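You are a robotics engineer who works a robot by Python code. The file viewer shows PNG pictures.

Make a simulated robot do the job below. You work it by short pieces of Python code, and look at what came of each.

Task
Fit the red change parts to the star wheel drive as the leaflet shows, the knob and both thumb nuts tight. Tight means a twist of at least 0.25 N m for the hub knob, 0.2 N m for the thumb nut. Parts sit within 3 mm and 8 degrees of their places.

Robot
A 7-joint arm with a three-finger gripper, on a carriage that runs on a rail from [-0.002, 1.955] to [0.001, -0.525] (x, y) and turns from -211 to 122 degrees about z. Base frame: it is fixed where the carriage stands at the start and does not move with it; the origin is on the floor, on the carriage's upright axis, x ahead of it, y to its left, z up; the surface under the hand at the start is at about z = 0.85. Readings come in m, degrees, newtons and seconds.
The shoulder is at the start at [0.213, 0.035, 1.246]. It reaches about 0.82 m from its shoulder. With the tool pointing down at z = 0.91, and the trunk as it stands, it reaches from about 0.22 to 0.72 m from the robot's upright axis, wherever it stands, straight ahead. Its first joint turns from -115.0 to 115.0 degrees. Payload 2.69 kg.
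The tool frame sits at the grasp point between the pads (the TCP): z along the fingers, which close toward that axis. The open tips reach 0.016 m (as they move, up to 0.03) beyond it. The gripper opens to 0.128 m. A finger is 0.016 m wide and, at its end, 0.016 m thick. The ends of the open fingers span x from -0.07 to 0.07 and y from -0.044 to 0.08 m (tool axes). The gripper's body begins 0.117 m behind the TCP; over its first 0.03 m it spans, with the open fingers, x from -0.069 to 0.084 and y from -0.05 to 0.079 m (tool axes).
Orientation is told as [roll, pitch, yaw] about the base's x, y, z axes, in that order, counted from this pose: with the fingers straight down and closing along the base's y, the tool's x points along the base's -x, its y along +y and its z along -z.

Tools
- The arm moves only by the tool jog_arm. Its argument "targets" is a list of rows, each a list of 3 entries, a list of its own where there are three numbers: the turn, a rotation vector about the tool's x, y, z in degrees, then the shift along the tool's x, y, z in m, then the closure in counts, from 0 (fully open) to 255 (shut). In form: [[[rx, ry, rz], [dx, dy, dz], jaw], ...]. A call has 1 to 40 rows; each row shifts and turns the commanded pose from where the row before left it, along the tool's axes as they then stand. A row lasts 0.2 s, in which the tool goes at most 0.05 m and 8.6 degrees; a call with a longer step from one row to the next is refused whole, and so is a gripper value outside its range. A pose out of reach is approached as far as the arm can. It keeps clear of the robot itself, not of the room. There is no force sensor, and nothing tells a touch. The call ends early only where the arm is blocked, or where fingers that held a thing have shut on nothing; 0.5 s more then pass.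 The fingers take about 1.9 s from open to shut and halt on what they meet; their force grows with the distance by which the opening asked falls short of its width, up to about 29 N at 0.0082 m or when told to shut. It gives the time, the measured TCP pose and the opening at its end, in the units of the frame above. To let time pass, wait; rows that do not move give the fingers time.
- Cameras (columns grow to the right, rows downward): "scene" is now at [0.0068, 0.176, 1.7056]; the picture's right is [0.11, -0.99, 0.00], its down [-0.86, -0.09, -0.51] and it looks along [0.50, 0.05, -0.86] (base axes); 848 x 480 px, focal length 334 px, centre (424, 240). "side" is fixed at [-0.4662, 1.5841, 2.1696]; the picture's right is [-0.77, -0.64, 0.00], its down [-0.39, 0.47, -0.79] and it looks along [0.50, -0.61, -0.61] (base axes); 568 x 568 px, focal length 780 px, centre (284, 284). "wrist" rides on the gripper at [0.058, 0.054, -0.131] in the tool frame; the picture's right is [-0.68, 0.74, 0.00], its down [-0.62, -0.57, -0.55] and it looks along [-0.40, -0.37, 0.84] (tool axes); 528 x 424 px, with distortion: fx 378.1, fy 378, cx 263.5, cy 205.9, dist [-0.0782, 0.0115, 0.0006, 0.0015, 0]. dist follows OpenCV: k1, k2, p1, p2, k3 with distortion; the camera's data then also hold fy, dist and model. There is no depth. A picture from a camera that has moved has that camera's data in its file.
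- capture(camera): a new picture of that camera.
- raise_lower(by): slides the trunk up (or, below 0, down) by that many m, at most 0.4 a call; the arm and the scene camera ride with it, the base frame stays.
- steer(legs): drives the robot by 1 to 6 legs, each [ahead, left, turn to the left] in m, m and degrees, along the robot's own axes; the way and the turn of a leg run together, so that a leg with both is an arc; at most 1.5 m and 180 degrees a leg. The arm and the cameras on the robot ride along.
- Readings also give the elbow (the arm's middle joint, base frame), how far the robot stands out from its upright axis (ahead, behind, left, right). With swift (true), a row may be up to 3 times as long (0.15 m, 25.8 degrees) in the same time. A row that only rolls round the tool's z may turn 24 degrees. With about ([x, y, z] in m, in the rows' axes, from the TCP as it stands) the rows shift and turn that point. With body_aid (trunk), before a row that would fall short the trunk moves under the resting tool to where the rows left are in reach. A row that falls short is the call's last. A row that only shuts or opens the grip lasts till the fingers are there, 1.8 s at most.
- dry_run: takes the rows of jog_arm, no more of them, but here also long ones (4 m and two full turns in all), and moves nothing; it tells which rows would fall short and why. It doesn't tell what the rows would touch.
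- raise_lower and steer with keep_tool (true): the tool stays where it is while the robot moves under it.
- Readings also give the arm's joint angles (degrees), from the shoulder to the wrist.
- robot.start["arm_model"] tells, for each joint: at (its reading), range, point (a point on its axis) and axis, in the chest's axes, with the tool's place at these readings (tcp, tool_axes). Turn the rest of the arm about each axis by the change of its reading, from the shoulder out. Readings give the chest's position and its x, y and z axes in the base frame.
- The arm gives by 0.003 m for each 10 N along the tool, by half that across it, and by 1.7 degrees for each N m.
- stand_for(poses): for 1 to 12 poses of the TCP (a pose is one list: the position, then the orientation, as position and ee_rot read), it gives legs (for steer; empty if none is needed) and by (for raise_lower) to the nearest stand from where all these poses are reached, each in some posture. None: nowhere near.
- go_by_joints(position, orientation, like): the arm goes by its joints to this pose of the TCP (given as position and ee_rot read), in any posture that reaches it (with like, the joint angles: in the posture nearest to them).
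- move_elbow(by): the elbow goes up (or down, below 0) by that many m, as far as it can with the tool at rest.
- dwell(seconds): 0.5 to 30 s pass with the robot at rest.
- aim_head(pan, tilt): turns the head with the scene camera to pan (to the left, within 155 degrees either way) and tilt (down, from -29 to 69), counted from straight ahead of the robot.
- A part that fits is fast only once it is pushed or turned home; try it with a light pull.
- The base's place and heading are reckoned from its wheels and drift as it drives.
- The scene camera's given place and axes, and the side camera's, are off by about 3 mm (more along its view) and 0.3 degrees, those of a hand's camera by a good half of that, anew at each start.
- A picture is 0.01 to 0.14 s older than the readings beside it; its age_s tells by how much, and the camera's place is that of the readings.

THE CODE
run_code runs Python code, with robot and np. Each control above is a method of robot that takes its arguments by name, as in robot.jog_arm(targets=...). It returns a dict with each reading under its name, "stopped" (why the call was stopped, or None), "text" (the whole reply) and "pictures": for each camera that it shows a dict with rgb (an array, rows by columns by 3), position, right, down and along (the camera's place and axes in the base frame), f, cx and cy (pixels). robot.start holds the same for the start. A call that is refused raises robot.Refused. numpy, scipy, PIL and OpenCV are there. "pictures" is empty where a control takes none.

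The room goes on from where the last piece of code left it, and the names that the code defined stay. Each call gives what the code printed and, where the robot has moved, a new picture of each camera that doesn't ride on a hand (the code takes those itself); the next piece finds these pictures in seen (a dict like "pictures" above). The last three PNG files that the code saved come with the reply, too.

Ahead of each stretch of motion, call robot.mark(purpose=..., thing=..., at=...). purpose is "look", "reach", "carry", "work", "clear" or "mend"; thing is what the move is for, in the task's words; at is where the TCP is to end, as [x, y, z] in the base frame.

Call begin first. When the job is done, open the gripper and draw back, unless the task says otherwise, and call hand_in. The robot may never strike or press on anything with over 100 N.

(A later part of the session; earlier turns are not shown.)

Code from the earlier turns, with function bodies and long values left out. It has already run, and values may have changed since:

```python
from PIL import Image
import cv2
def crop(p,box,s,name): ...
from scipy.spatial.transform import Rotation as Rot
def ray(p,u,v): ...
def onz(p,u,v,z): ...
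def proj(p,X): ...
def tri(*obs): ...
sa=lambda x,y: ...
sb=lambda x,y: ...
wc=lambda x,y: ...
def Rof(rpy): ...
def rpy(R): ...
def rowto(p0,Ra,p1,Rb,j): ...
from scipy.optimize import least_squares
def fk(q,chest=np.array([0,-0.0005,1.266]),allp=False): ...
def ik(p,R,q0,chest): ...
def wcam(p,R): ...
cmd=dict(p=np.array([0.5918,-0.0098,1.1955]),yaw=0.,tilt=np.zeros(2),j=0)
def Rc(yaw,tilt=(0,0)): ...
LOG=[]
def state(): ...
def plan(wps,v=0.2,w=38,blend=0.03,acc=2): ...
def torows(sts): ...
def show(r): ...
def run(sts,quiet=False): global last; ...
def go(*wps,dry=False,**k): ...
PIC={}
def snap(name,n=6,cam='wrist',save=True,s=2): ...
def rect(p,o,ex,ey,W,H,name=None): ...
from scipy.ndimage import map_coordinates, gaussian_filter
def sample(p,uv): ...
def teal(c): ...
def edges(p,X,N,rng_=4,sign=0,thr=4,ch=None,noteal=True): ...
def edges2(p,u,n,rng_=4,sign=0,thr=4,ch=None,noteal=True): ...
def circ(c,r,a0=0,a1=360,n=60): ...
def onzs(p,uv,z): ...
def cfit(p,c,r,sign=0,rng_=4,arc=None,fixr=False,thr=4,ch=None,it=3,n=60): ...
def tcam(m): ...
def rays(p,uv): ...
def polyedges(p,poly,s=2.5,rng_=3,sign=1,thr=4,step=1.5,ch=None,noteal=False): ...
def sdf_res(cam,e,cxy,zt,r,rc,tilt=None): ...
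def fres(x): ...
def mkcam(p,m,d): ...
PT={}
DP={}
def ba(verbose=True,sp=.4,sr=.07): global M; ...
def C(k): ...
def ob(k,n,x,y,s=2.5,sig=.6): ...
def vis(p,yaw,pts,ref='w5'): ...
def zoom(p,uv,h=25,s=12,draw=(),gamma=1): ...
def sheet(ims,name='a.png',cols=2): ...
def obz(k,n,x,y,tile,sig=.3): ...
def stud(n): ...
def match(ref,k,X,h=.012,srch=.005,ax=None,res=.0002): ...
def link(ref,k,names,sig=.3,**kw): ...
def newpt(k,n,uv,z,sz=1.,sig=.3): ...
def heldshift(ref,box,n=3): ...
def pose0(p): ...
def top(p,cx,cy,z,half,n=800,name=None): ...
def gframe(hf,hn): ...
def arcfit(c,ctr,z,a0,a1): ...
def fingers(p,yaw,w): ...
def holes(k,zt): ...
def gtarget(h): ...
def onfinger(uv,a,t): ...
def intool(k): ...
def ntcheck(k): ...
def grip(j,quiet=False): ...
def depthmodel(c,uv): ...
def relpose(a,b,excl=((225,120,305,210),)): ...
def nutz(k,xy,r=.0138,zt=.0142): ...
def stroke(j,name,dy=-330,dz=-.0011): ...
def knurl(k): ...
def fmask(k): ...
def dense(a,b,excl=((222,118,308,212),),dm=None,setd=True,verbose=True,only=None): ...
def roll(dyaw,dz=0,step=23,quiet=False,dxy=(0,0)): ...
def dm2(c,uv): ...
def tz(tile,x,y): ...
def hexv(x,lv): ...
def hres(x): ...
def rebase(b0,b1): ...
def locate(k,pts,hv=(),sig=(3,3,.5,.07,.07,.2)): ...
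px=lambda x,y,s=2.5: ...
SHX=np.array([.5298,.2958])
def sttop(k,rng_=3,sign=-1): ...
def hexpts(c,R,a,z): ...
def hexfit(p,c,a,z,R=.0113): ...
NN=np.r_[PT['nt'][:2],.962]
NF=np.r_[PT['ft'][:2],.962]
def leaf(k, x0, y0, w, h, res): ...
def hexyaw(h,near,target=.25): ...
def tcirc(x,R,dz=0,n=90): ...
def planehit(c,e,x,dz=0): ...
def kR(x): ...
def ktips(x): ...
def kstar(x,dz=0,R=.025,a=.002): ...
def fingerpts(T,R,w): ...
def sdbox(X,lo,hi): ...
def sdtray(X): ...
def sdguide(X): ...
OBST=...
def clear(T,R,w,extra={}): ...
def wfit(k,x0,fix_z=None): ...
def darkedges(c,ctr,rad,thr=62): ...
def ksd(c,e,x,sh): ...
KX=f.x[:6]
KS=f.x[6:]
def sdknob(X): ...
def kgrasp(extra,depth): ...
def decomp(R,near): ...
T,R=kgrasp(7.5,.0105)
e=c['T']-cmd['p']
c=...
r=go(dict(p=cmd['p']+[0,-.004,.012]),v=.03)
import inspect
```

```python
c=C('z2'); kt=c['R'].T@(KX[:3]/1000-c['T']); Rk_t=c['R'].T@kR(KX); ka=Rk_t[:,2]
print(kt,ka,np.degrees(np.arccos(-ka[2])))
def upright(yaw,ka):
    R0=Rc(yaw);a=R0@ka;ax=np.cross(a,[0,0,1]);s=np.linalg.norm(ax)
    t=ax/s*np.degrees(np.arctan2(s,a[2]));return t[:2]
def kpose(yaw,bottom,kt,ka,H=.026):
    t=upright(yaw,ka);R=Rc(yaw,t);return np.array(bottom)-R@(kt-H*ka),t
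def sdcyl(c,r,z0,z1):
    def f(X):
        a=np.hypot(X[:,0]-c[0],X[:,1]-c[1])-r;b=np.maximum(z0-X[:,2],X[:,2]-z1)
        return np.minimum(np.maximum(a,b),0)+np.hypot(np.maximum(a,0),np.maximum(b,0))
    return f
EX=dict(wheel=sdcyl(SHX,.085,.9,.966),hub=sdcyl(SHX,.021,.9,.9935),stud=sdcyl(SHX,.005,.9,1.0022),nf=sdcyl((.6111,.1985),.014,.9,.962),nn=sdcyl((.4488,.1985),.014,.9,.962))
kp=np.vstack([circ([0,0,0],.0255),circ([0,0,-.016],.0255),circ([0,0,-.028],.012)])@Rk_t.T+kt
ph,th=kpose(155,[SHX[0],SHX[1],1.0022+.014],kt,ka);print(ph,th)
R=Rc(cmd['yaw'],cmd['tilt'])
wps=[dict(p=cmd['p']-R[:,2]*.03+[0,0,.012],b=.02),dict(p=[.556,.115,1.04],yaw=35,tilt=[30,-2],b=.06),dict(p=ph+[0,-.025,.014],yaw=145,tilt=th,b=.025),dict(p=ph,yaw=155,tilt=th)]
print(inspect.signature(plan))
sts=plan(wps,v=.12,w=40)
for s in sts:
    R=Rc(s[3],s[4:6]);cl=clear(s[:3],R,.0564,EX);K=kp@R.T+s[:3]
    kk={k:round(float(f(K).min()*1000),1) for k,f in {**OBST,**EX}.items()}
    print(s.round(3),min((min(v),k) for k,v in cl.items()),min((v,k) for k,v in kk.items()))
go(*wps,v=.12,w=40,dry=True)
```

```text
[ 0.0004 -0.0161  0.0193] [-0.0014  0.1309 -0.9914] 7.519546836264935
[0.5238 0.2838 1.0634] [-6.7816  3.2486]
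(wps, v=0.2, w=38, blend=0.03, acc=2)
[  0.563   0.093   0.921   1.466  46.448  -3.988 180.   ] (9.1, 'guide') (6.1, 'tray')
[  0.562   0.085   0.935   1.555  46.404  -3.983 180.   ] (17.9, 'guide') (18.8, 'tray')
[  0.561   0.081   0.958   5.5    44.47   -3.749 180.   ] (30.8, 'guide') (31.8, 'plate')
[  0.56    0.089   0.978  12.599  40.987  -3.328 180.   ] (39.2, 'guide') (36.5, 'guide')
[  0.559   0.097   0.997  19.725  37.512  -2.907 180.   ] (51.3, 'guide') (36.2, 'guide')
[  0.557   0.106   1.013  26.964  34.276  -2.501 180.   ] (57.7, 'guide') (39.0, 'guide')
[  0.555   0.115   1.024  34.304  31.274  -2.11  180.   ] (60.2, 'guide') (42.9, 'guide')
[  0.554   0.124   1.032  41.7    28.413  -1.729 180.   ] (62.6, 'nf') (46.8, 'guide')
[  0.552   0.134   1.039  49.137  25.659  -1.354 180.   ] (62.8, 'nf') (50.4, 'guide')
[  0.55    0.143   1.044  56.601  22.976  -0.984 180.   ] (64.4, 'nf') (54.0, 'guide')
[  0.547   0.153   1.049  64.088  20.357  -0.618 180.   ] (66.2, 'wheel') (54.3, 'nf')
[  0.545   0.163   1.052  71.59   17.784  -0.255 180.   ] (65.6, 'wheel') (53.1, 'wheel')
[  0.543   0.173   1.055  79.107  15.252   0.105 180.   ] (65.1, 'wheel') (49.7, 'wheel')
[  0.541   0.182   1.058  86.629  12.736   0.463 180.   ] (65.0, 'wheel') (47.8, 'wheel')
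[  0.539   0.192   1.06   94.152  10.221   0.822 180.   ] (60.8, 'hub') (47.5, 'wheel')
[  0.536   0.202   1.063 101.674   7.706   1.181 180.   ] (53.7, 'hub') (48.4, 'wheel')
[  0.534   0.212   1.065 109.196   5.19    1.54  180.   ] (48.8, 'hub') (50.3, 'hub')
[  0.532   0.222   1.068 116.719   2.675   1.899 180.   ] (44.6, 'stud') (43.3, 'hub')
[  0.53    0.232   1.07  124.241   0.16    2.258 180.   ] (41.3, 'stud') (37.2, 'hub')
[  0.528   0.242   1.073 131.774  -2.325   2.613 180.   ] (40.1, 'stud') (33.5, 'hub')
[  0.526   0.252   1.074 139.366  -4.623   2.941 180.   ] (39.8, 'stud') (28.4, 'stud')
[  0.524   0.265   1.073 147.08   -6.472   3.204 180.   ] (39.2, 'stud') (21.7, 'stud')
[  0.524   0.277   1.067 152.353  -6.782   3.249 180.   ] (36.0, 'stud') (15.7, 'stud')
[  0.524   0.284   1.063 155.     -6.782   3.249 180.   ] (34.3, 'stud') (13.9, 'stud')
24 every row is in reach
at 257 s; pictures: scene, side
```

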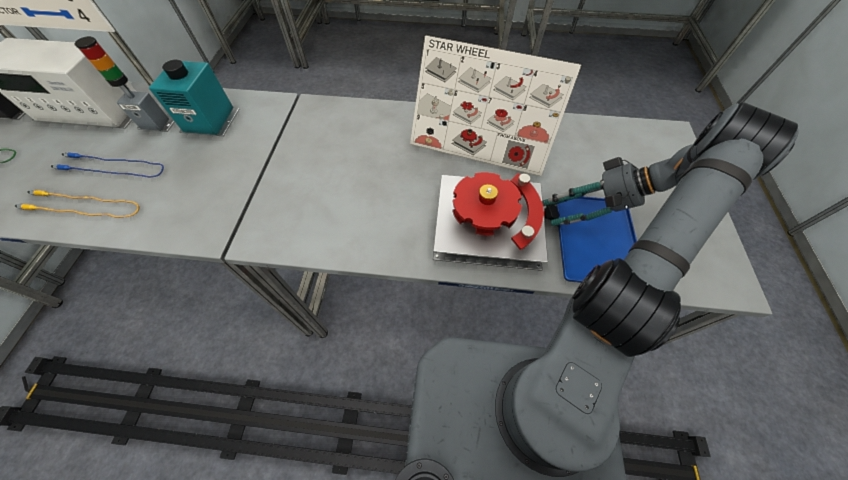

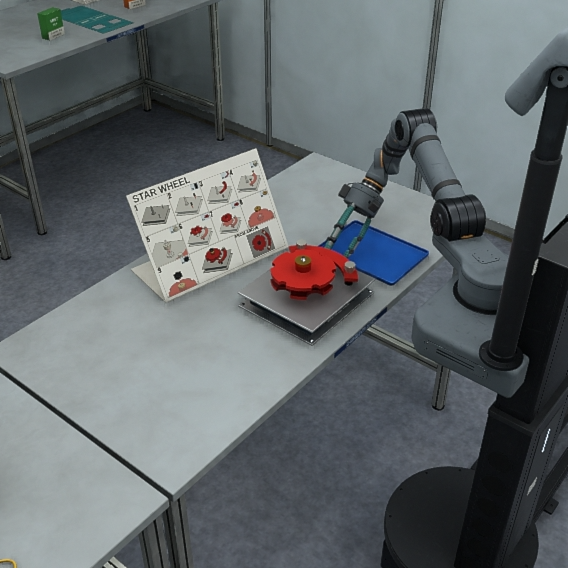

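```python
robot.mark(purpose='carry',thing='hub knob',at=[float(ph[0]),float(ph[1]),float(ph[2]-.017)])
r=go(*wps,v=.12,w=40)
snap('k1');snap('sc_k1',cam='scene',save=False);snap('si_k1',cam='side',save=False)
X=np.array([SHX[0],SHX[1],1.025])
sheet([zoom(PIC['sc_k1'],proj(PIC['sc_k1'],X)[0],35,9),zoom(PIC['si_k1'],proj(PIC['si_k1'],X)[0],35,9)])
```

```text
t 262.3 p [0.5239, 0.286, 1.0632] rot [7.5, 0.0, 155.0] w 0.0564 q [8.3, -29.2, 20.0, 101.9, -26.7, 75.1, -152.1] stop None | cmd [0.5238 0.2838 1.0634] 155.0 180 err mm [ 0.1  2.2 -0.2]
tile (456, 144, 9)
tile (268, 216, 9)
at 264 s; pictures: scene, side, k1.png, a.png
```

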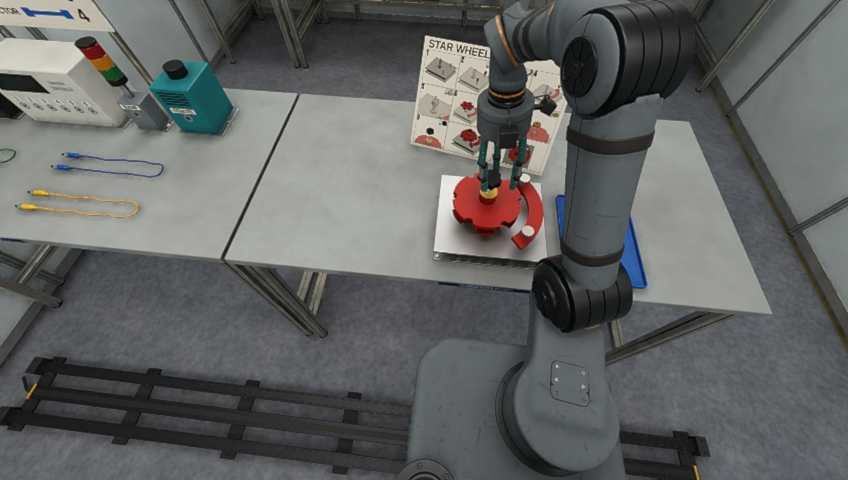

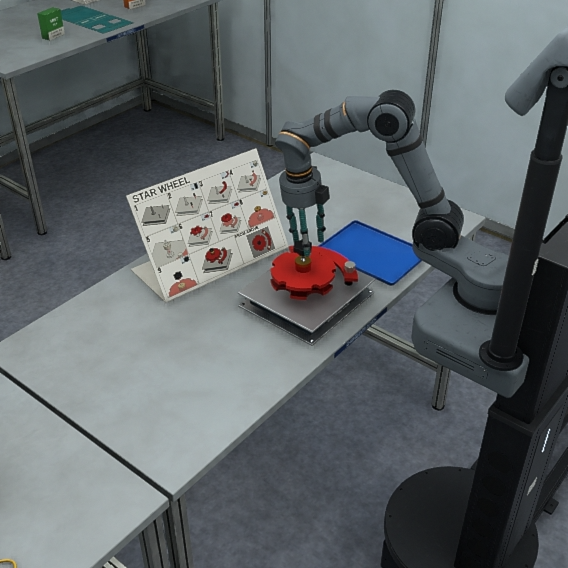

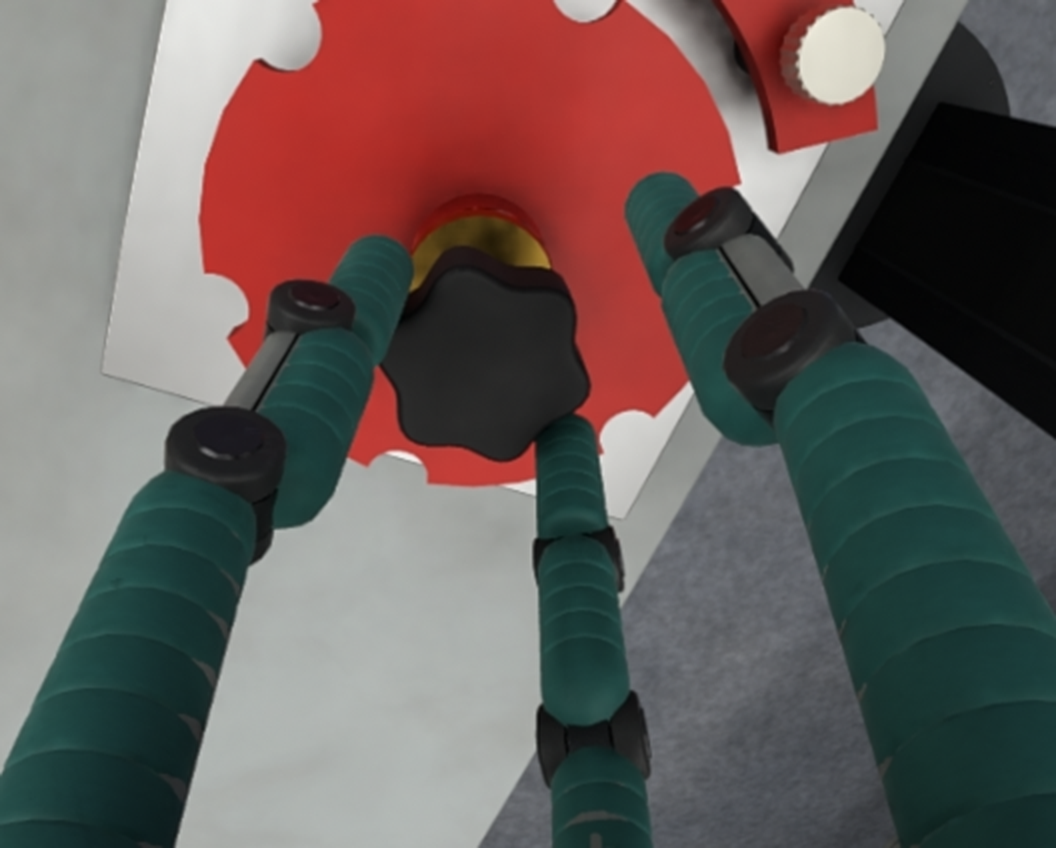

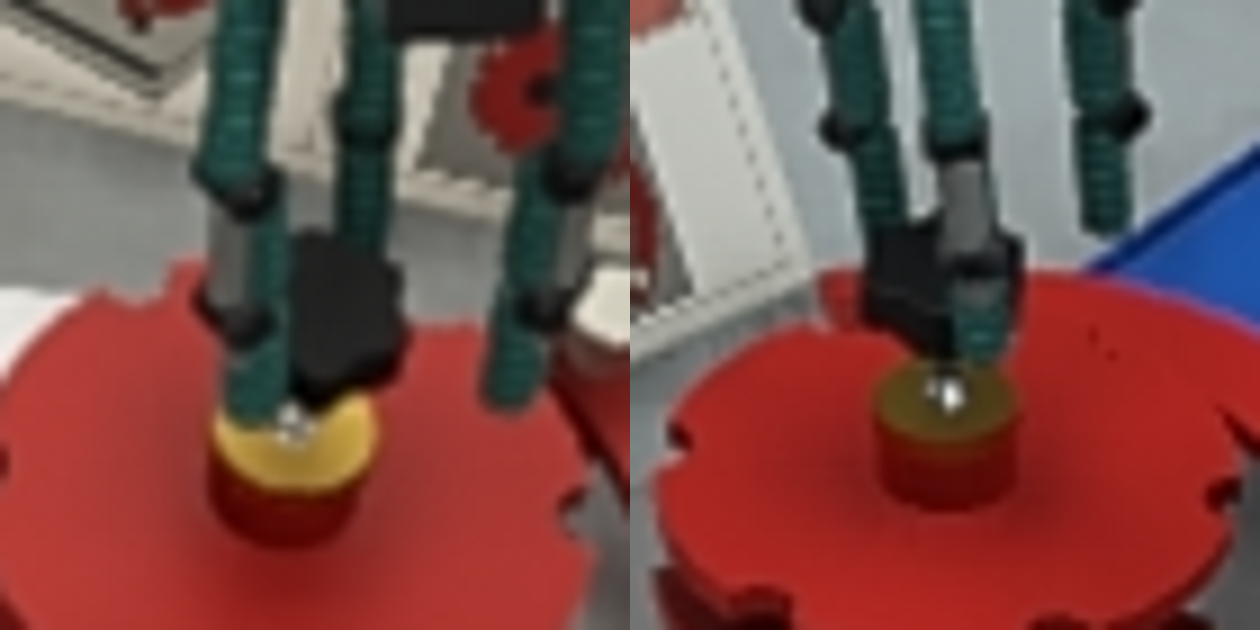

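```python
c=C('k1');print(c['T'],rpy(c['R']));print({k:np.round(v,4) for k,v in PT.items()});print(NN,NF)
for k in PT: print(k,proj(c,PT[k]).round(1))
def kworld(c,kt,Rk_t):
    R=c['R']@Rk_t;n=R[:,2];ax=np.cross([0,0,1],n);s=np.linalg.norm(ax);t=ax/max(s,1e-9)*np.degrees(np.arctan2(s,n[2]))
    Z=Rot.from_rotvec(t,degrees=True).as_matrix().T@R
    return np.r_[(c['T']+c['R']@kt)*1000,t[:2],np.degrees(np.arctan2(Z[1,0],Z[0,0]))]
K1=kworld(c,kt,Rk_t);print(K1)
sheet([zoom(c,(243,165),80,7,gamma=.5),zoom(c,(243,165),80,7,[kstar(K1,0,.0255,.00214),kstar(K1,-.0155,.0255,.00214),circ([*SHX,.9935],.02),circ([*SHX,.966],.02)],gamma=.5)])
sheet([zoom(c,proj(c,PT[k])[0],15,14,[PT[k]]) for k in PT if 5<proj(c,PT[k])[0,0]<523 and 5<proj(c,PT[k])[0,1]<419],'b.png',3)
```

```text
[0.5243 0.2858 1.0631] [  7.4787  -0.0379 154.892 ]
{'c2': array([0.6536, 0.4147, 0.8992]), 'c3': array([0.6537, 0.1367, 0.8992]), 'collar': array([ 0.6103, -0.0147,  0.8742]), 'lfoot': array([0.9104, 0.0756, 0.8522]), 'nutA': array([0.6886, 0.1501, 0.8721]), 'sp1': array([0.7434, 0.0325, 0.8798]), 'sp2': array([ 0.7015, -0.0638,  0.88  ]), 'nt': array([0.4488, 0.1985, 0.9465]), 'ft': array([0.611 , 0.1986, 0.9464]), 'lfc': array([0.7235, 0.1167, 0.853 ]), 'nutB': array([0.3705, 0.252 , 0.8721]), 'c1': array([0.4046, 0.4126, 0.8992]), 'gc1': array([ 0.6499, -0.2158,  0.8607]), 'gc2': array([ 0.4178, -0.192 ,  0.8607]), 'gh1': array([ 0.6128, -0.2236,  0.8607]), 'c4': array([0.4065, 0.1363, 0.8993]), 'hexb': array([0.5252, 0.2889, 0.9062]), 'washer': array([0.4296, 0.1252, 0.8615]), 'st': array([0.5296, 0.2959, 1.0022]), 'nutN': array([0.4489, 0.1985, 0.9624]), 'gfo': array([0.647 , 0.2105, 0.94  ]), 'gfi': array([0.6145, 0.233 , 0.94  ])}
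[0.4488 0.1985 0.962 ] [0.611  0.1986 0.962 ]
c2 [[ 49.3 187.9]]
c3 [[ 130.4 -216.2]]
collar [[ 298.2 -533.7]]
lfoot [[ -922.8 -1370.9]]
nutA [[  80.6 -195.5]]
sp1 [[ -46.3 -724.4]]
sp2 [[  -41.9 -2564. ]]
nt [[407.9  27.9]]
ft [[158.1 -90.2]]
lfc [[  47.5 -268.4]]
nutB [[412.7 116.2]]
c1 [[312.1 260.1]]
gc1 [[  4165.9 -40309.1]]
gc2 [[ 1283.2 -1636.3]]
gh1 [[  4884.1 -27909.9]]
c4 [[468.9 -34.6]]
hexb [[242.9 101.7]]
washer [[426.7 -58.5]]
st [[239.7 151.6]]
nutN [[419.3  29.6]]
gfo [[ 90.6 -91.3]]
gfi [[137.2 -26.2]]
[ 530.2915  297.8418 1041.8854    0.0196   -0.0534  155.0173]
tile (163, 85, 7)
tile (163, 85, 7)
tile (34, 173, 14)
tile (393, 13, 14)
tile (398, 101, 14)
tile (297, 245, 14)
tile (228, 87, 14)
tile (225, 137, 14)
tile (404, 15, 14)
at 264 s; pictures: b.png
```

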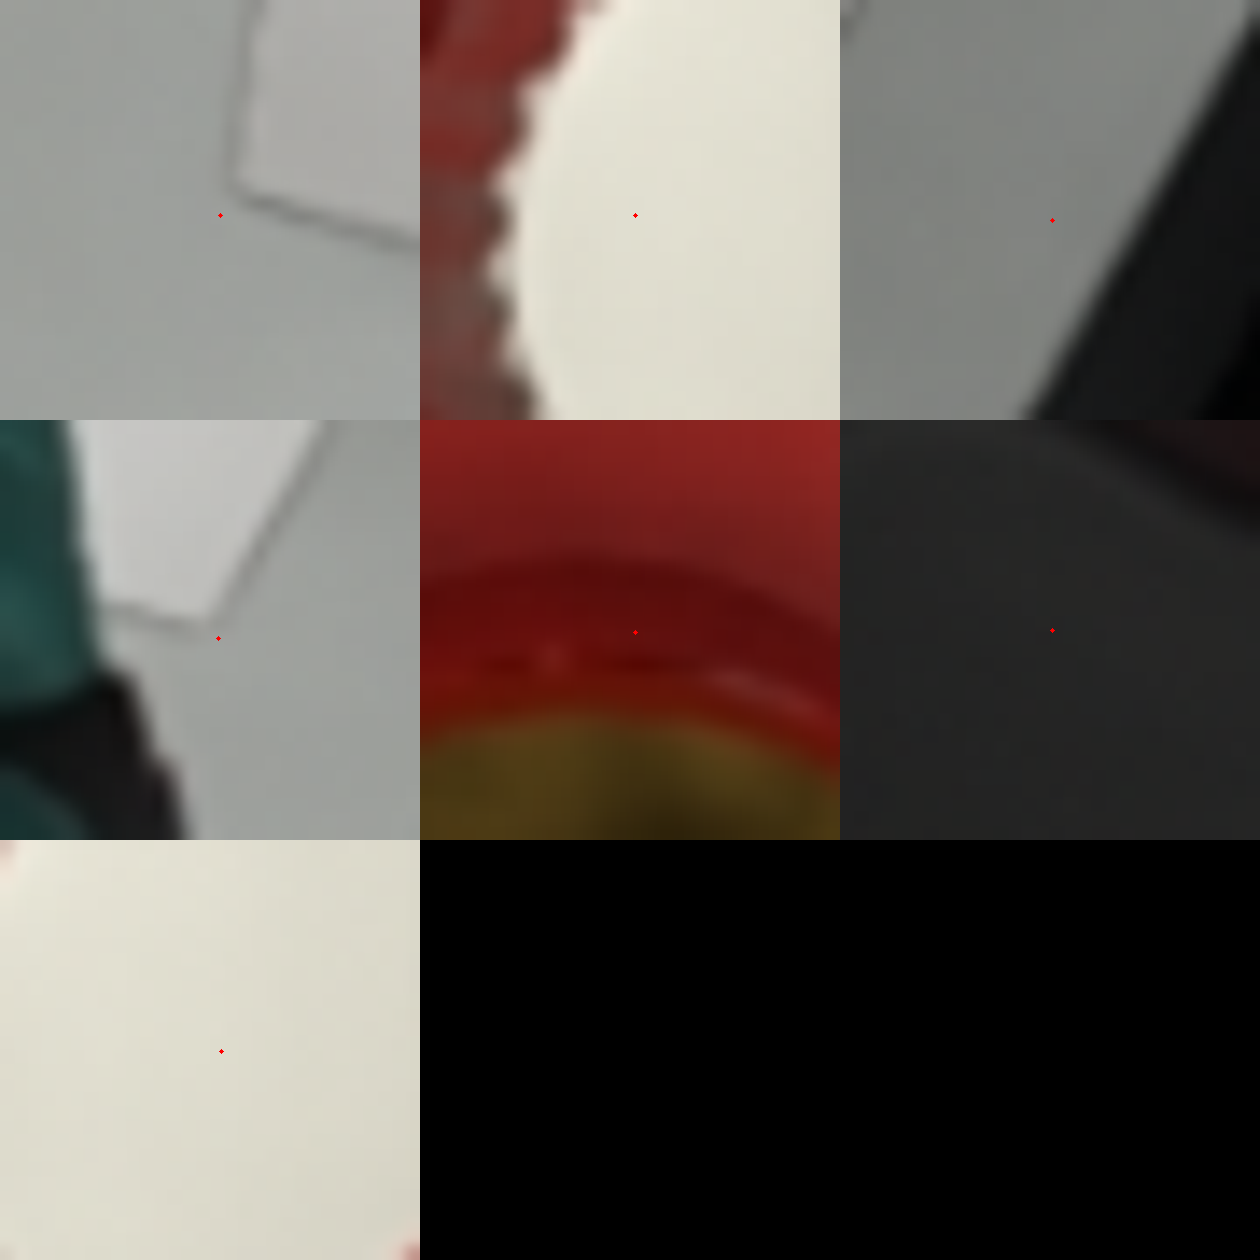

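```python
sheet([zoom(c,(243,165),75,6,gamma=.5),zoom(c,(243,165),75,6,[kstar(K1,0,.0255,.00214),kstar(K1,-.0155,.0255,.00214),circ([*SHX,.9935],.02),circ([*SHX,.966],.02)],gamma=.5)],'c.png')
im=c['rgb'].astype(float)[110:240,180:310];im=np.clip((im-10)/40,0,1)*255
Image.fromarray(im.astype(np.uint8)).resize((1040,1040),Image.BICUBIC).save('d.png')
print(list(PIC.keys())[-40:])
```

```text
tile (168, 90, 6)
tile (168, 90, 6)
['s1', 'x4', 'x5', 'x6', 'x7', 'x8', 'x9', 'x10', 'x11', 'x12', 'x13', 'x14', 'x15', 'x16', 'x17', 'x18', 'y0', 'y1', 'y2', 'y3', 'y4', 'y5', 'y6', 'y7', 'y8', 'y9', 'y10', 'y11', 'y12', 'y13', 'z0', 'z1', 'z2', 'z3', 'z4', 'sc_z4', 'si_z4', 'k1', 'sc_k1', 'si_k1']
at 264 s; pictures: c.png, d.png
```

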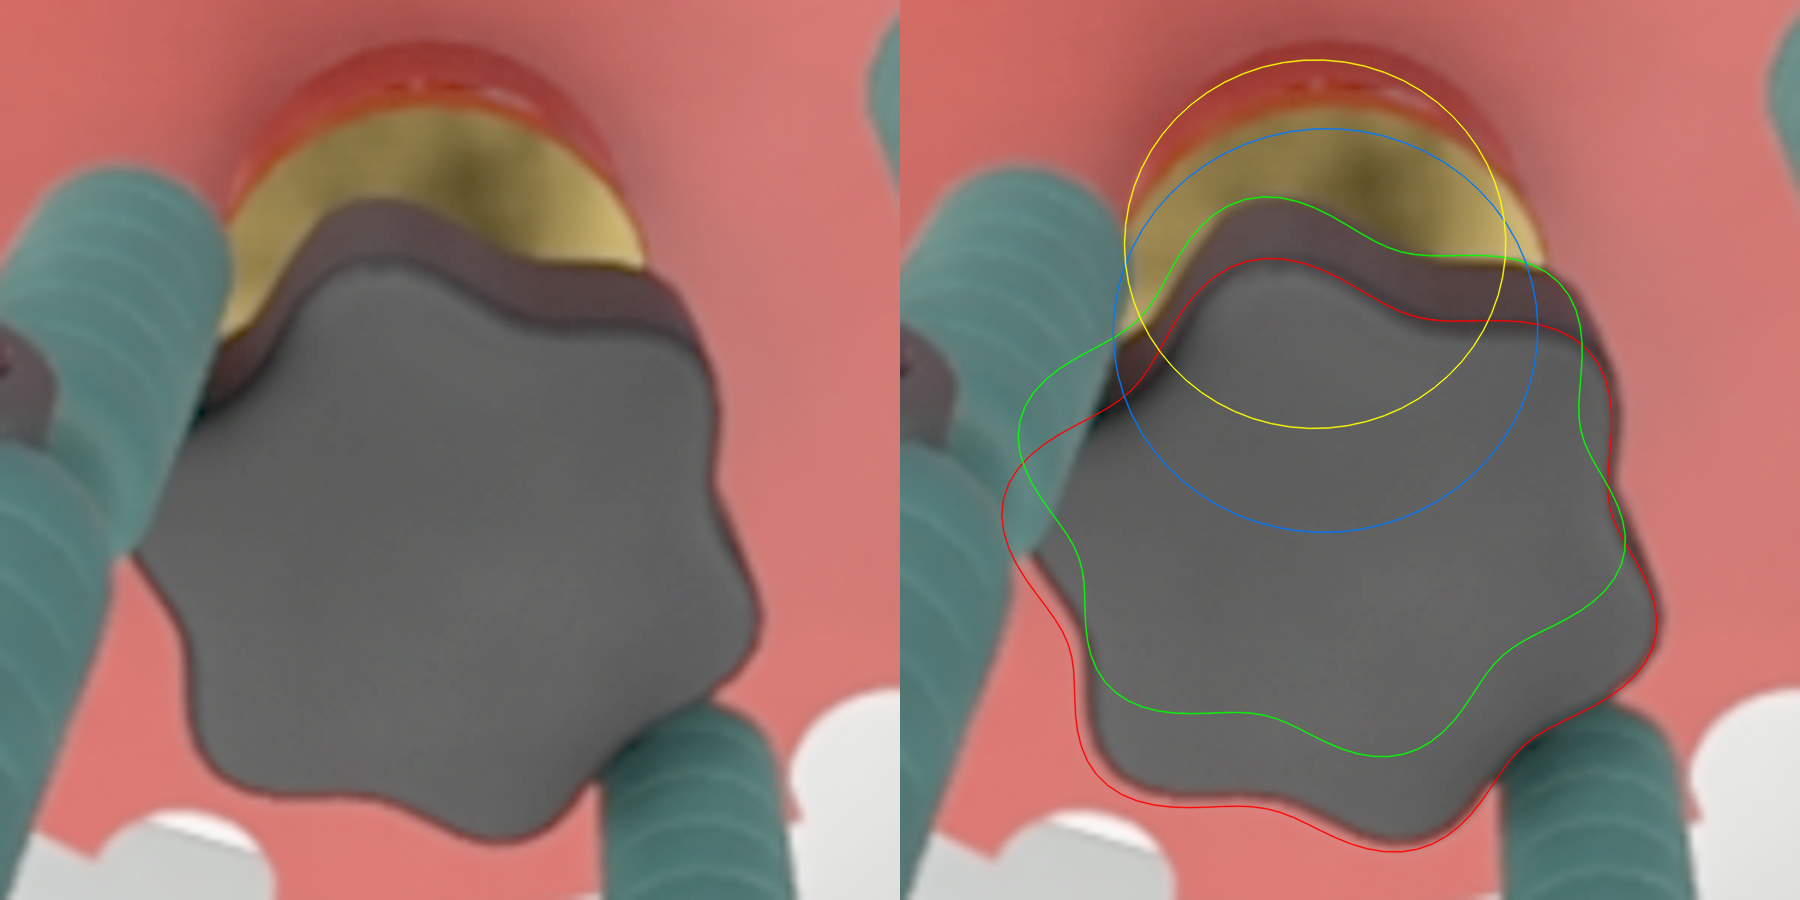

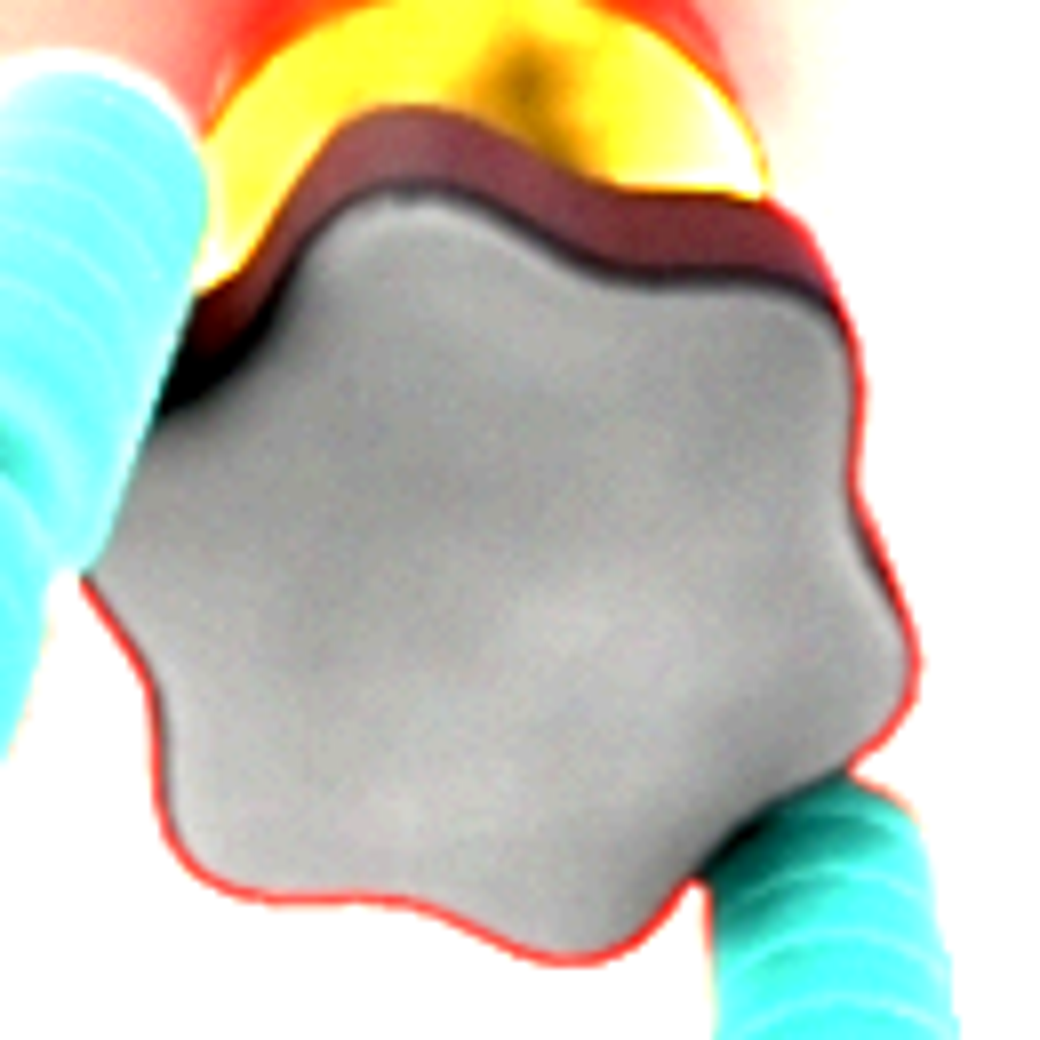

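```python
ci=C('k1')
im=ci['rgb'].astype(float)
def knobedges(c,seed,thr=58,rad=62):
    im=c['rgb'].astype(float);g=gaussian_filter(im.max(2),.6);m=((g<thr)&~teal(im)).astype(np.uint8);m=cv2.morphologyEx(m,cv2.MORPH_OPEN,cv2.getStructuringElement(cv2.MORPH_ELLIPSE,(9,9)))
    n,lab=cv2.connectedComponents(m);L=lab[int(seed[1]),int(seed[0])]
    ct=max(cv2.findContours((lab==L).astype(np.uint8),cv2.RETR_EXTERNAL,cv2.CHAIN_APPROX_NONE)[0],key=len)[:,0].astype(float)
    ct=gaussian_filter(ct,(2,0),mode='wrap');t=np.gradient(ct,axis=0);nn=np.c_[-t[:,1],t[:,0]];nn/=np.linalg.norm(nn,axis=1)[:,None]+1e-9
    if ((ct-ct.mean(0))*nn).sum()<0: nn=-nn
    ok=np.linalg.norm(ct-seed,axis=1)<rad
    o=sample(c,ct+nn*3.5);ok&=(o[:,0]>o[:,1])&(o[:,0]>60)
    return edges2(c,ct[ok],nn[ok],2.5,1,5,ch=[1,0,0])
e=knobedges(ci,np.array([243,176]));print(len(e))
for xs,fixR in[(.15,None),(5,25.0),(.15,25.0)]:
    def res(v):
        x=v[:6];sh=np.r_[v[6:10],12,26];t=ci['R'].T@(x[:3]-ci['T']*1000)
        return np.r_[ksd(ci,e,x,sh)/.08,t[0]/xs*3,(v[6]-25)*(1e3 if fixR else 0),(v[8]-16)/.3]
    f=least_squares(res,np.r_[K1,KS[:4]],loss='soft_l1');x=f.x[:6]
    print(f.x.round(2),np.std(f.fun[:-3]).round(2),'tool',(ci['R'].T@(x[:3]-ci['T']*1000)).round(2),(ci['R'].T@kR(x)[:,2]).round(3), np.sqrt(np.diag(np.linalg.inv(f.jac.T@f.jac))).round(2))
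K2=f.x.copy()
w_=cfit(ci,[*SHX,.9925],.022,sign=-1,ch=[-.3,1,0],arc=(110,250),rng_=3);print('washer',w_['c'],w_['r'],w_['rms'],len(w_['e']))
wh=cfit(ci,[*SHX,.9655],.085,rng_=4,n=240,sign=1,ch=[0,1,0]);print('wheel',wh['c'],wh['r'],wh['rms'],len(wh['e']))
nu=cfit(ci,NN,.0125,rng_=3,sign=-1,ch=[0,1,0]);print('nut',nu['c'],nu['r'],nu['rms'],nu['uv'])
sheet([zoom(c,(243,165),75,7,[kstar(K2[:6],-.0005,.025,K2[7]/1000),kstar(K2[:6],-.0155,.025,K2[7]/1000),circ(w_['c'],w_['r'])],gamma=.5)],'c.png',1)
```

```text
244
[ 529.69  297.26 1042.45   -0.28   -0.24  154.27   25.46    2.09   15.67    0.03] 14.7 tool [  0.07 -15.26  18.79] [-0.006  0.128 -0.992] [0.07 0.14 0.33 0.17 0.13 0.05 0.06 0.01 0.11 0.01]
[ 530.31  296.04 1045.29   -0.24   -0.21  154.27   25.      2.06   15.37    0.03] 14.44 tool [  1.14 -14.05  16.08] [-0.006  0.128 -0.992] [0.03 0.05 0.09 0.17 0.13 0.05 0.   0.01 0.11 0.01]
[ 530.28  296.08 1045.24   -0.3    -0.25  154.27   25.      2.05   15.44    0.03] 14.44 tool [  1.1  -14.09  16.13] [-0.007  0.127 -0.992] [0.03 0.05 0.09 0.17 0.13 0.05 0.   0.01 0.11 0.01]
washer [0.5295 0.2951 0.9925] 0.02105597378927157 0.12160069097647398 54
wheel [0.5287 0.2946 0.9655] 0.08534073350002065 0.23238235750578715 101
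nut [0.4486 0.1974 0.962 ] 0.013725240056307224 0.23639218562962347 [420.3117  27.9575]
tile (168, 90, 7)
at 264 s; pictures: c.png
```

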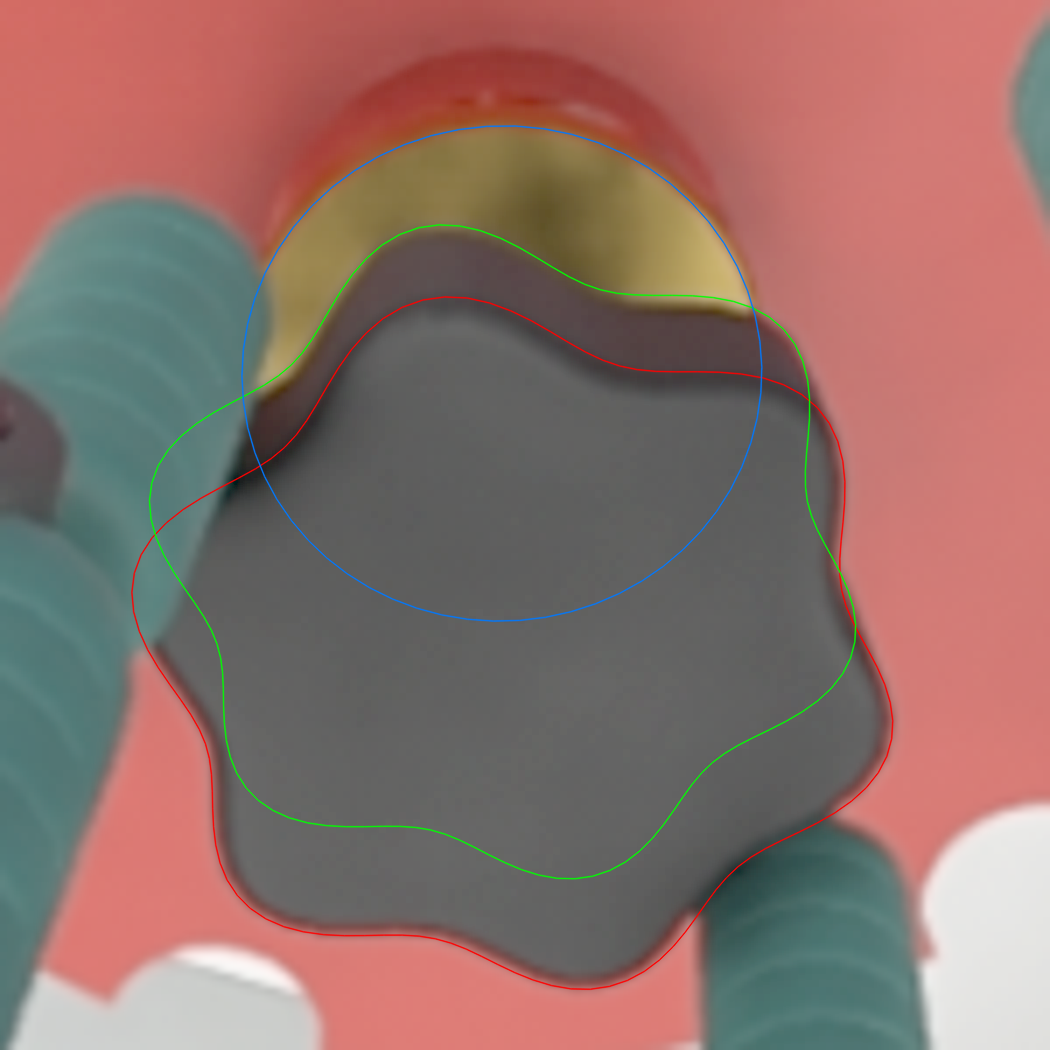

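```python
def kfit(ci,e,x0,xs=.15,sh0=None):
    def res(v,e):
        x=v[:6];sh=np.r_[v[6:10],12,26];t=ci['R'].T@(x[:3]-ci['T']*1000)
        return np.r_[ksd(ci,e,x,sh)/.08,t[0]/xs*3,(v[8]-16)/.3,(v[6:10]-(sh0 if sh0 is not None else v[6:10]))*1e3]
    f=least_squares(res,x0,loss='soft_l1',args=(e,));e=e[np.abs(f.fun[:len(e)])<4]
    f=least_squares(res,f.x,loss='soft_l1',args=(e,));x=f.x[:6]
    print(len(e),f.x.round(2),np.std(f.fun[:len(e)]).round(2),'tool',(ci['R'].T@(x[:3]-ci['T']*1000)).round(2),(ci['R'].T@kR(x)[:,2]).round(3))
    return f.x
K2=kfit(ci,e,np.r_[K1,KS[:4]])
ks=K2[:3]/1000
T=[]
for n in('si_k1','sc_k1'):
    p=PIC[n];T.append(zoom(p,proj(p,[*SHX,1.015])[0],20,16,gamma=.6))
    T.append(zoom(p,proj(p,[*SHX,1.015])[0],20,16,[kstar(K2[:6]),kstar(K2[:6],-.016),circ([*SHX,.9935],.021),circ(ks-[0,0,.026],.012)],gamma=.6))
sheet(T,'c.png',2)
for s,r_ in LOG[-25:]: print(s.round(4),((np.array(r_['position'])-s[:3])*1000).round(1),r_['ee_rot'])
```

```text
228 [ 529.66  297.35 1042.28   -0.35   -0.34  154.35   25.51    2.11   15.5     0.03] 0.85 tool [  0.   -15.35  18.95] [-0.009  0.127 -0.992]
tile (283, 234, 16)
tile (283, 234, 16)
tile (470, 162, 16)
tile (470, 162, 16)
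[  0.6062   0.7895   0.8935 -30.       0.       0.     192.    ] [ 0.3 -0.4 -1.5] [-0.2, 0.1, -30.1]
[  0.5296   0.296    1.053   -0.0633   0.       0.     192.    ] [-0.1 -1.4 -0.4] [-0.5, 0.2, -0.4]
[  0.529    0.2966   1.031   -0.0633   0.3     -0.1    192.    ] [0.7 0.3 0.1] [0.2, -0.3, -0.2]
[  0.5285   0.2959   1.017   -0.0633   0.15     0.     192.    ] [ 0.5 -0.4 -0.8] [0.2, -0.3, -0.2]
[  0.5285   0.2959   1.0005  -0.0633   0.15     0.     192.    ] [ 0.9 -1.   0.1] [0.0, 0.0, -0.3]
[  0.5285   0.2959   1.0005  -0.0633   0.15     0.     142.    ] [-0.  -0.9  0. ] [0.0, 0.0, -0.3]
[  0.3935   0.119    0.942   30.       5.       0.     142.    ] [-0.6 -0.7 -1.8] [4.5, -2.6, 29.9]
[  0.3932   0.1218   0.8928  30.       5.       0.     142.    ] [-0.7  0.6 -0.7] [4.5, -2.6, 29.8]
[  0.383    0.1095   0.8882  30.       5.       0.     142.    ] [1.3 0.5 1.3] [4.2, -3.0, 29.9]
[  0.375    0.0985   0.8868  30.       5.       0.     142.    ] [ 0.8 -0.8  1.3] [4.3, -3.1, 29.9]
[  0.3852   0.115    0.8868  30.       5.       0.     142.    ] [ 0.7 -0.9  4.2] [4.0, -3.2, 30.0]
[  0.3732   0.109    0.8845  30.       5.       0.     142.    ] [ 2.  -0.7  5.7] [3.9, -3.7, 30.1]
[  0.346    0.113    0.8855  30.       0.       0.     142.    ] [0.6 0.4 2.3] [-0.4, -0.5, 29.8]
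[  0.3892   0.1146   0.8818  27.       0.       0.     148.    ] [-1.  -1.   0.5] [-0.1, -0.1, 27.1]
[  0.3892   0.1146   0.8818  27.       0.       0.     195.    ] [-1.1 -0.9  0.5] [0.0, -0.1, 27.1]
[  0.5292   0.296    1.0395   0.       0.       0.     195.    ] [ 0.5 -1.3 -0.9] [0.0, -0.4, 0.0]
[  0.5304   0.2965   1.029    0.       0.       0.2    195.    ] [-0.6 -1.3 -0.1] [-0.1, 0.1, 0.0]
[  0.5304   0.2965   1.0183   0.       0.       0.2    195.    ] [ 0.9 -0.5 -0.4] [-0.1, 0.1, 0.0]
[  0.5304   0.2965   1.0183   0.       0.       0.2    140.    ] [ 0.9 -0.4 -0.4] [-0.1, 0.1, 0.0]
[  0.5304   0.2965   1.06    15.       0.       0.2    131.    ] [-0.4  0.  -0.1] [0.1, 0.1, 14.9]
[  0.5612   0.0736   0.9298   1.4657  46.448   -3.9883 131.    ] [ 0.2  1.9 -0.8] [46.4, -4.6, -0.9]
[  0.5634   0.1016   0.9027   1.4657  46.448   -3.9883 131.    ] [ 1.7  2.7 -0.8] [46.4, -4.6, -0.8]
[  0.5634   0.1016   0.9027   1.4657  46.448   -3.9883 180.    ] [ 0.9  1.6 -0.8] [46.4, -4.6, -0.8]
[  0.5634   0.0976   0.9147   1.4657  46.448   -3.9883 180.    ] [1.7 2.8 0.2] [46.4, -4.6, -0.8]
[  0.5238   0.2838   1.0634 155.      -6.7816   3.2486 180.    ] [ 0.1  2.2 -0.2] [7.5, 0.0, 155.0]
at 264 s; pictures: c.png
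```

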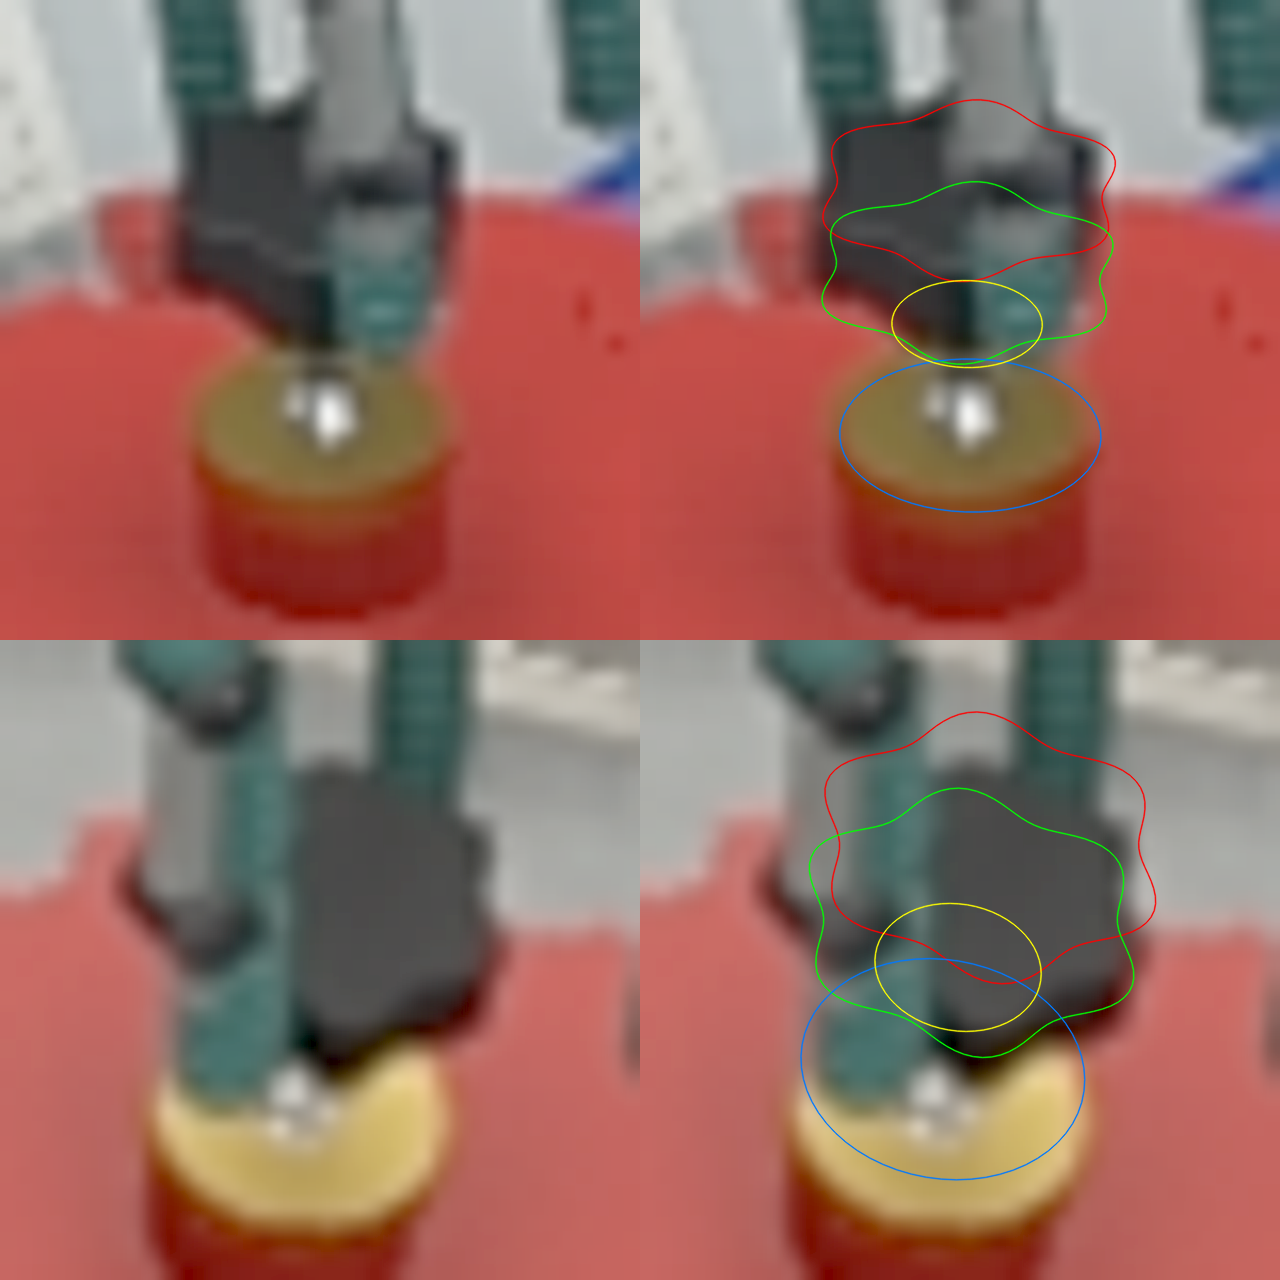

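```python
KSH=K2[6:10].copy()
kt=ci['R'].T@(K2[:3]/1000-ci['T']);Rk_t=ci['R'].T@kR(K2[:6]);ka=Rk_t[:,2]
r=go(dict(p=cmd['p']+[-.0003,-.0023,-.011],tilt=cmd['tilt']+[.2,.2]),v=.03)
def kmeas(n,save=True):
    snap(n,save=False);c=C(n);x0=np.r_[kworld(c,kt,Rk_t),KSH]
    e=knobedges(c,proj(c,x0[:3]/1000-[0,0,.005])[0]);x=kfit(c,e,x0,sh0=KSH)
    w_=cfit(c,[*SHX,.9925],.02105,sign=-1,ch=[-.3,1,0],arc=(130,230),rng_=3,fixr=True)
    wh=cfit(c,[*SHX,.9655],.0853,rng_=4,n=240,sign=1,ch=[0,1,0])
    b=x[:3]-26*kR(x)[:,2]
    print('T',c['T'],rpy(c['R']).round(2),'bottom',b.round(2))
    if w_: print(' washer',(w_['c']*1000).round(2),w_['rms'].round(2),len(w_['e']))
    print(' wheel',(wh['c']*1000).round(2),round(wh['r']*1000,2),wh['rms'].round(2),len(wh['e']))
    if save: crop(c,(0,0,528,424),2,n+'.png')
    return c,x
c,x=kmeas('k2')
dense('k1','k2',excl=((180,115,305,240),),setd=False)
```

```text
t 267.2 p [0.5243, 0.2839, 1.0515] rot [7.5, -0.1, 154.9] w 0.0564 q [8.8, -29.5, 20.8, 103.6, -25.8, 71.9, -150.9] stop None | cmd [0.5235 0.2815 1.0524] 155.0 180 err mm [ 0.8  2.4 -0.9]
192 [ 529.11  294.73 1031.02   -0.25   -0.4   154.29   25.51    2.11   15.5     0.03] 0.85 tool [  0.03 -15.31  18.93] [-0.011  0.129 -0.992]
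T [0.5237 0.2832 1.0518] [  7.45  -0.14 154.87] bottom [ 529.29  294.61 1005.02]
 washer [529.21 295.27 992.5 ] 0.26 33
 wheel [528.38 295.02 965.5 ] 85.54 0.25 106
dense k1 k2 3186 1.27 [ 0.8  -0.49 -2.21 -0.12  0.33 -0.14] [0.5245 0.2827 1.0496] [  7.7   -0.38 154.73] lag -0.27
at 268 s; pictures: scene, side, k2.png
```

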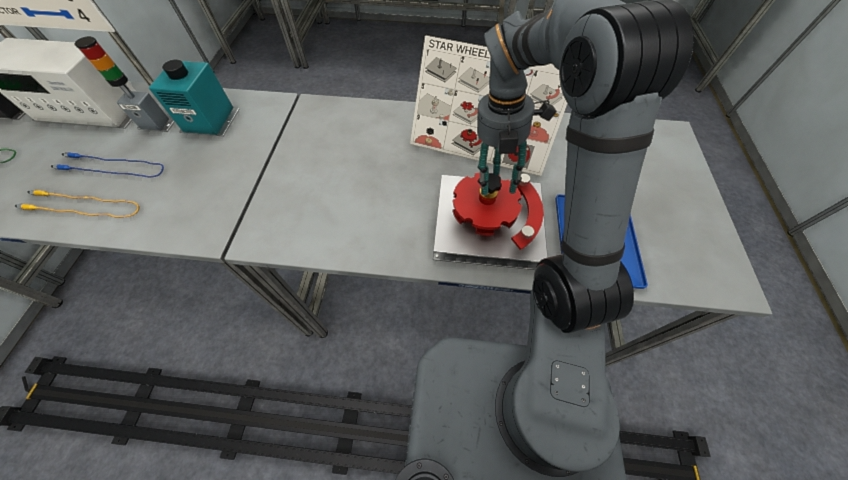

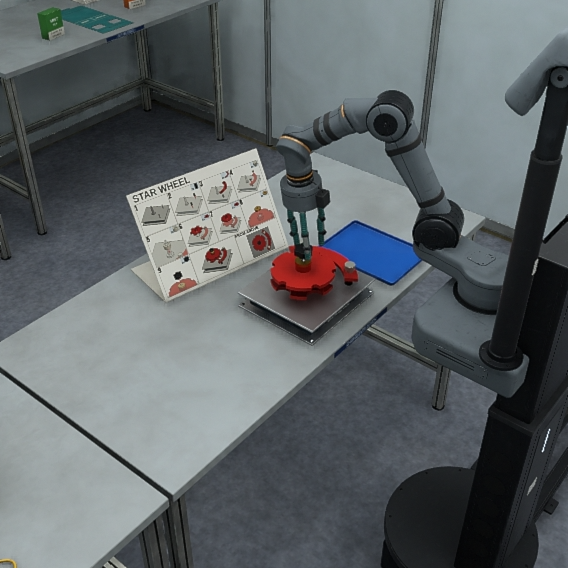

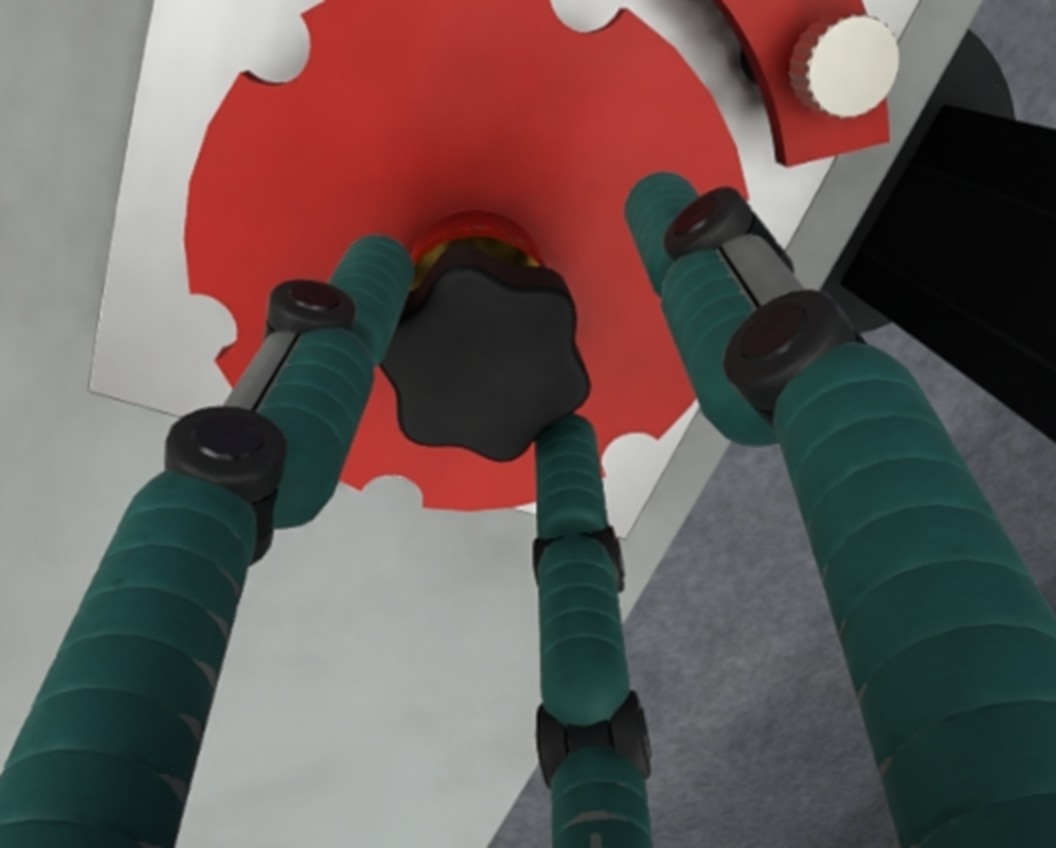

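```python
def dm2(c,uv):
    X=onzs(c,uv,.85);X[X[:,0]<.36]=np.nan
    P=onzs(c,uv,.8995);m=(P[:,0]>.401)&(P[:,0]<.659)&(P[:,1]>.132)&(P[:,1]<.420);X[m]=P[m]
    P=onzs(c,uv,.94);m=OBST['guide'](P-[0,0,.003])<.004;X[m]=P[m]
    P=onzs(c,uv,.962)
    for N in(NN,NF): m=np.hypot(P[:,0]-N[0],P[:,1]-N[1])<.017;X[m]=P[m]
    P=onzs(c,uv,.9655);rr=np.hypot(P[:,0]-SHX[0],P[:,1]-SHX[1]);m=rr<.091;X[m]=P[m];X[rr<.055]=np.nan
    return X
KB=((180,115,305,240),)
dense('k1','k2',excl=KB,dm=dm2)
r=go(dict(p=cmd['p']+[-.0001,.0005,-.006]),v=.012)
c,x=kmeas('k3');dense('k2','k3',excl=KB,dm=dm2)
```

```text
dense k1 k2 2353 0.56 [ 0.   -0.01 -0.27 -0.11 -0.11 -0.01] [0.5237 0.2832 1.0515] [  7.5    0.01 154.86] lag -0.14
t 270.7 p [0.524, 0.2832, 1.0477] rot [7.4, 0.0, 154.9] w 0.0564 q [8.9, -29.7, 21.2, 104.2, -25.5, 70.6, -150.2] stop None | cmd [0.5234 0.282  1.0464] 155.0 180 err mm [0.6 1.2 1.3]
184 [ 529.43  294.47 1026.61    0.58   -0.28  153.94   25.51    2.11   15.5     0.03] 0.96 tool [  0.16 -15.2   19.13] [-0.    0.14 -0.99]
T [0.5239 0.2831 1.0475] [  7.39  -0.   154.84] bottom [ 529.56  294.73 1000.61]
 washer [529.49 296.14 992.5 ] 0.31 28
 wheel [528.53 295.16 965.5 ] 85.51 0.25 102
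dense k2 k3 2650 0.43 [-0.11 -0.25 -0.17 -0.07 -0.09 -0.  ] [0.5238 0.2829 1.0474] [  7.42   0.11 154.84] lag -0.16
at 271 s; pictures: scene, side, k3.png
```

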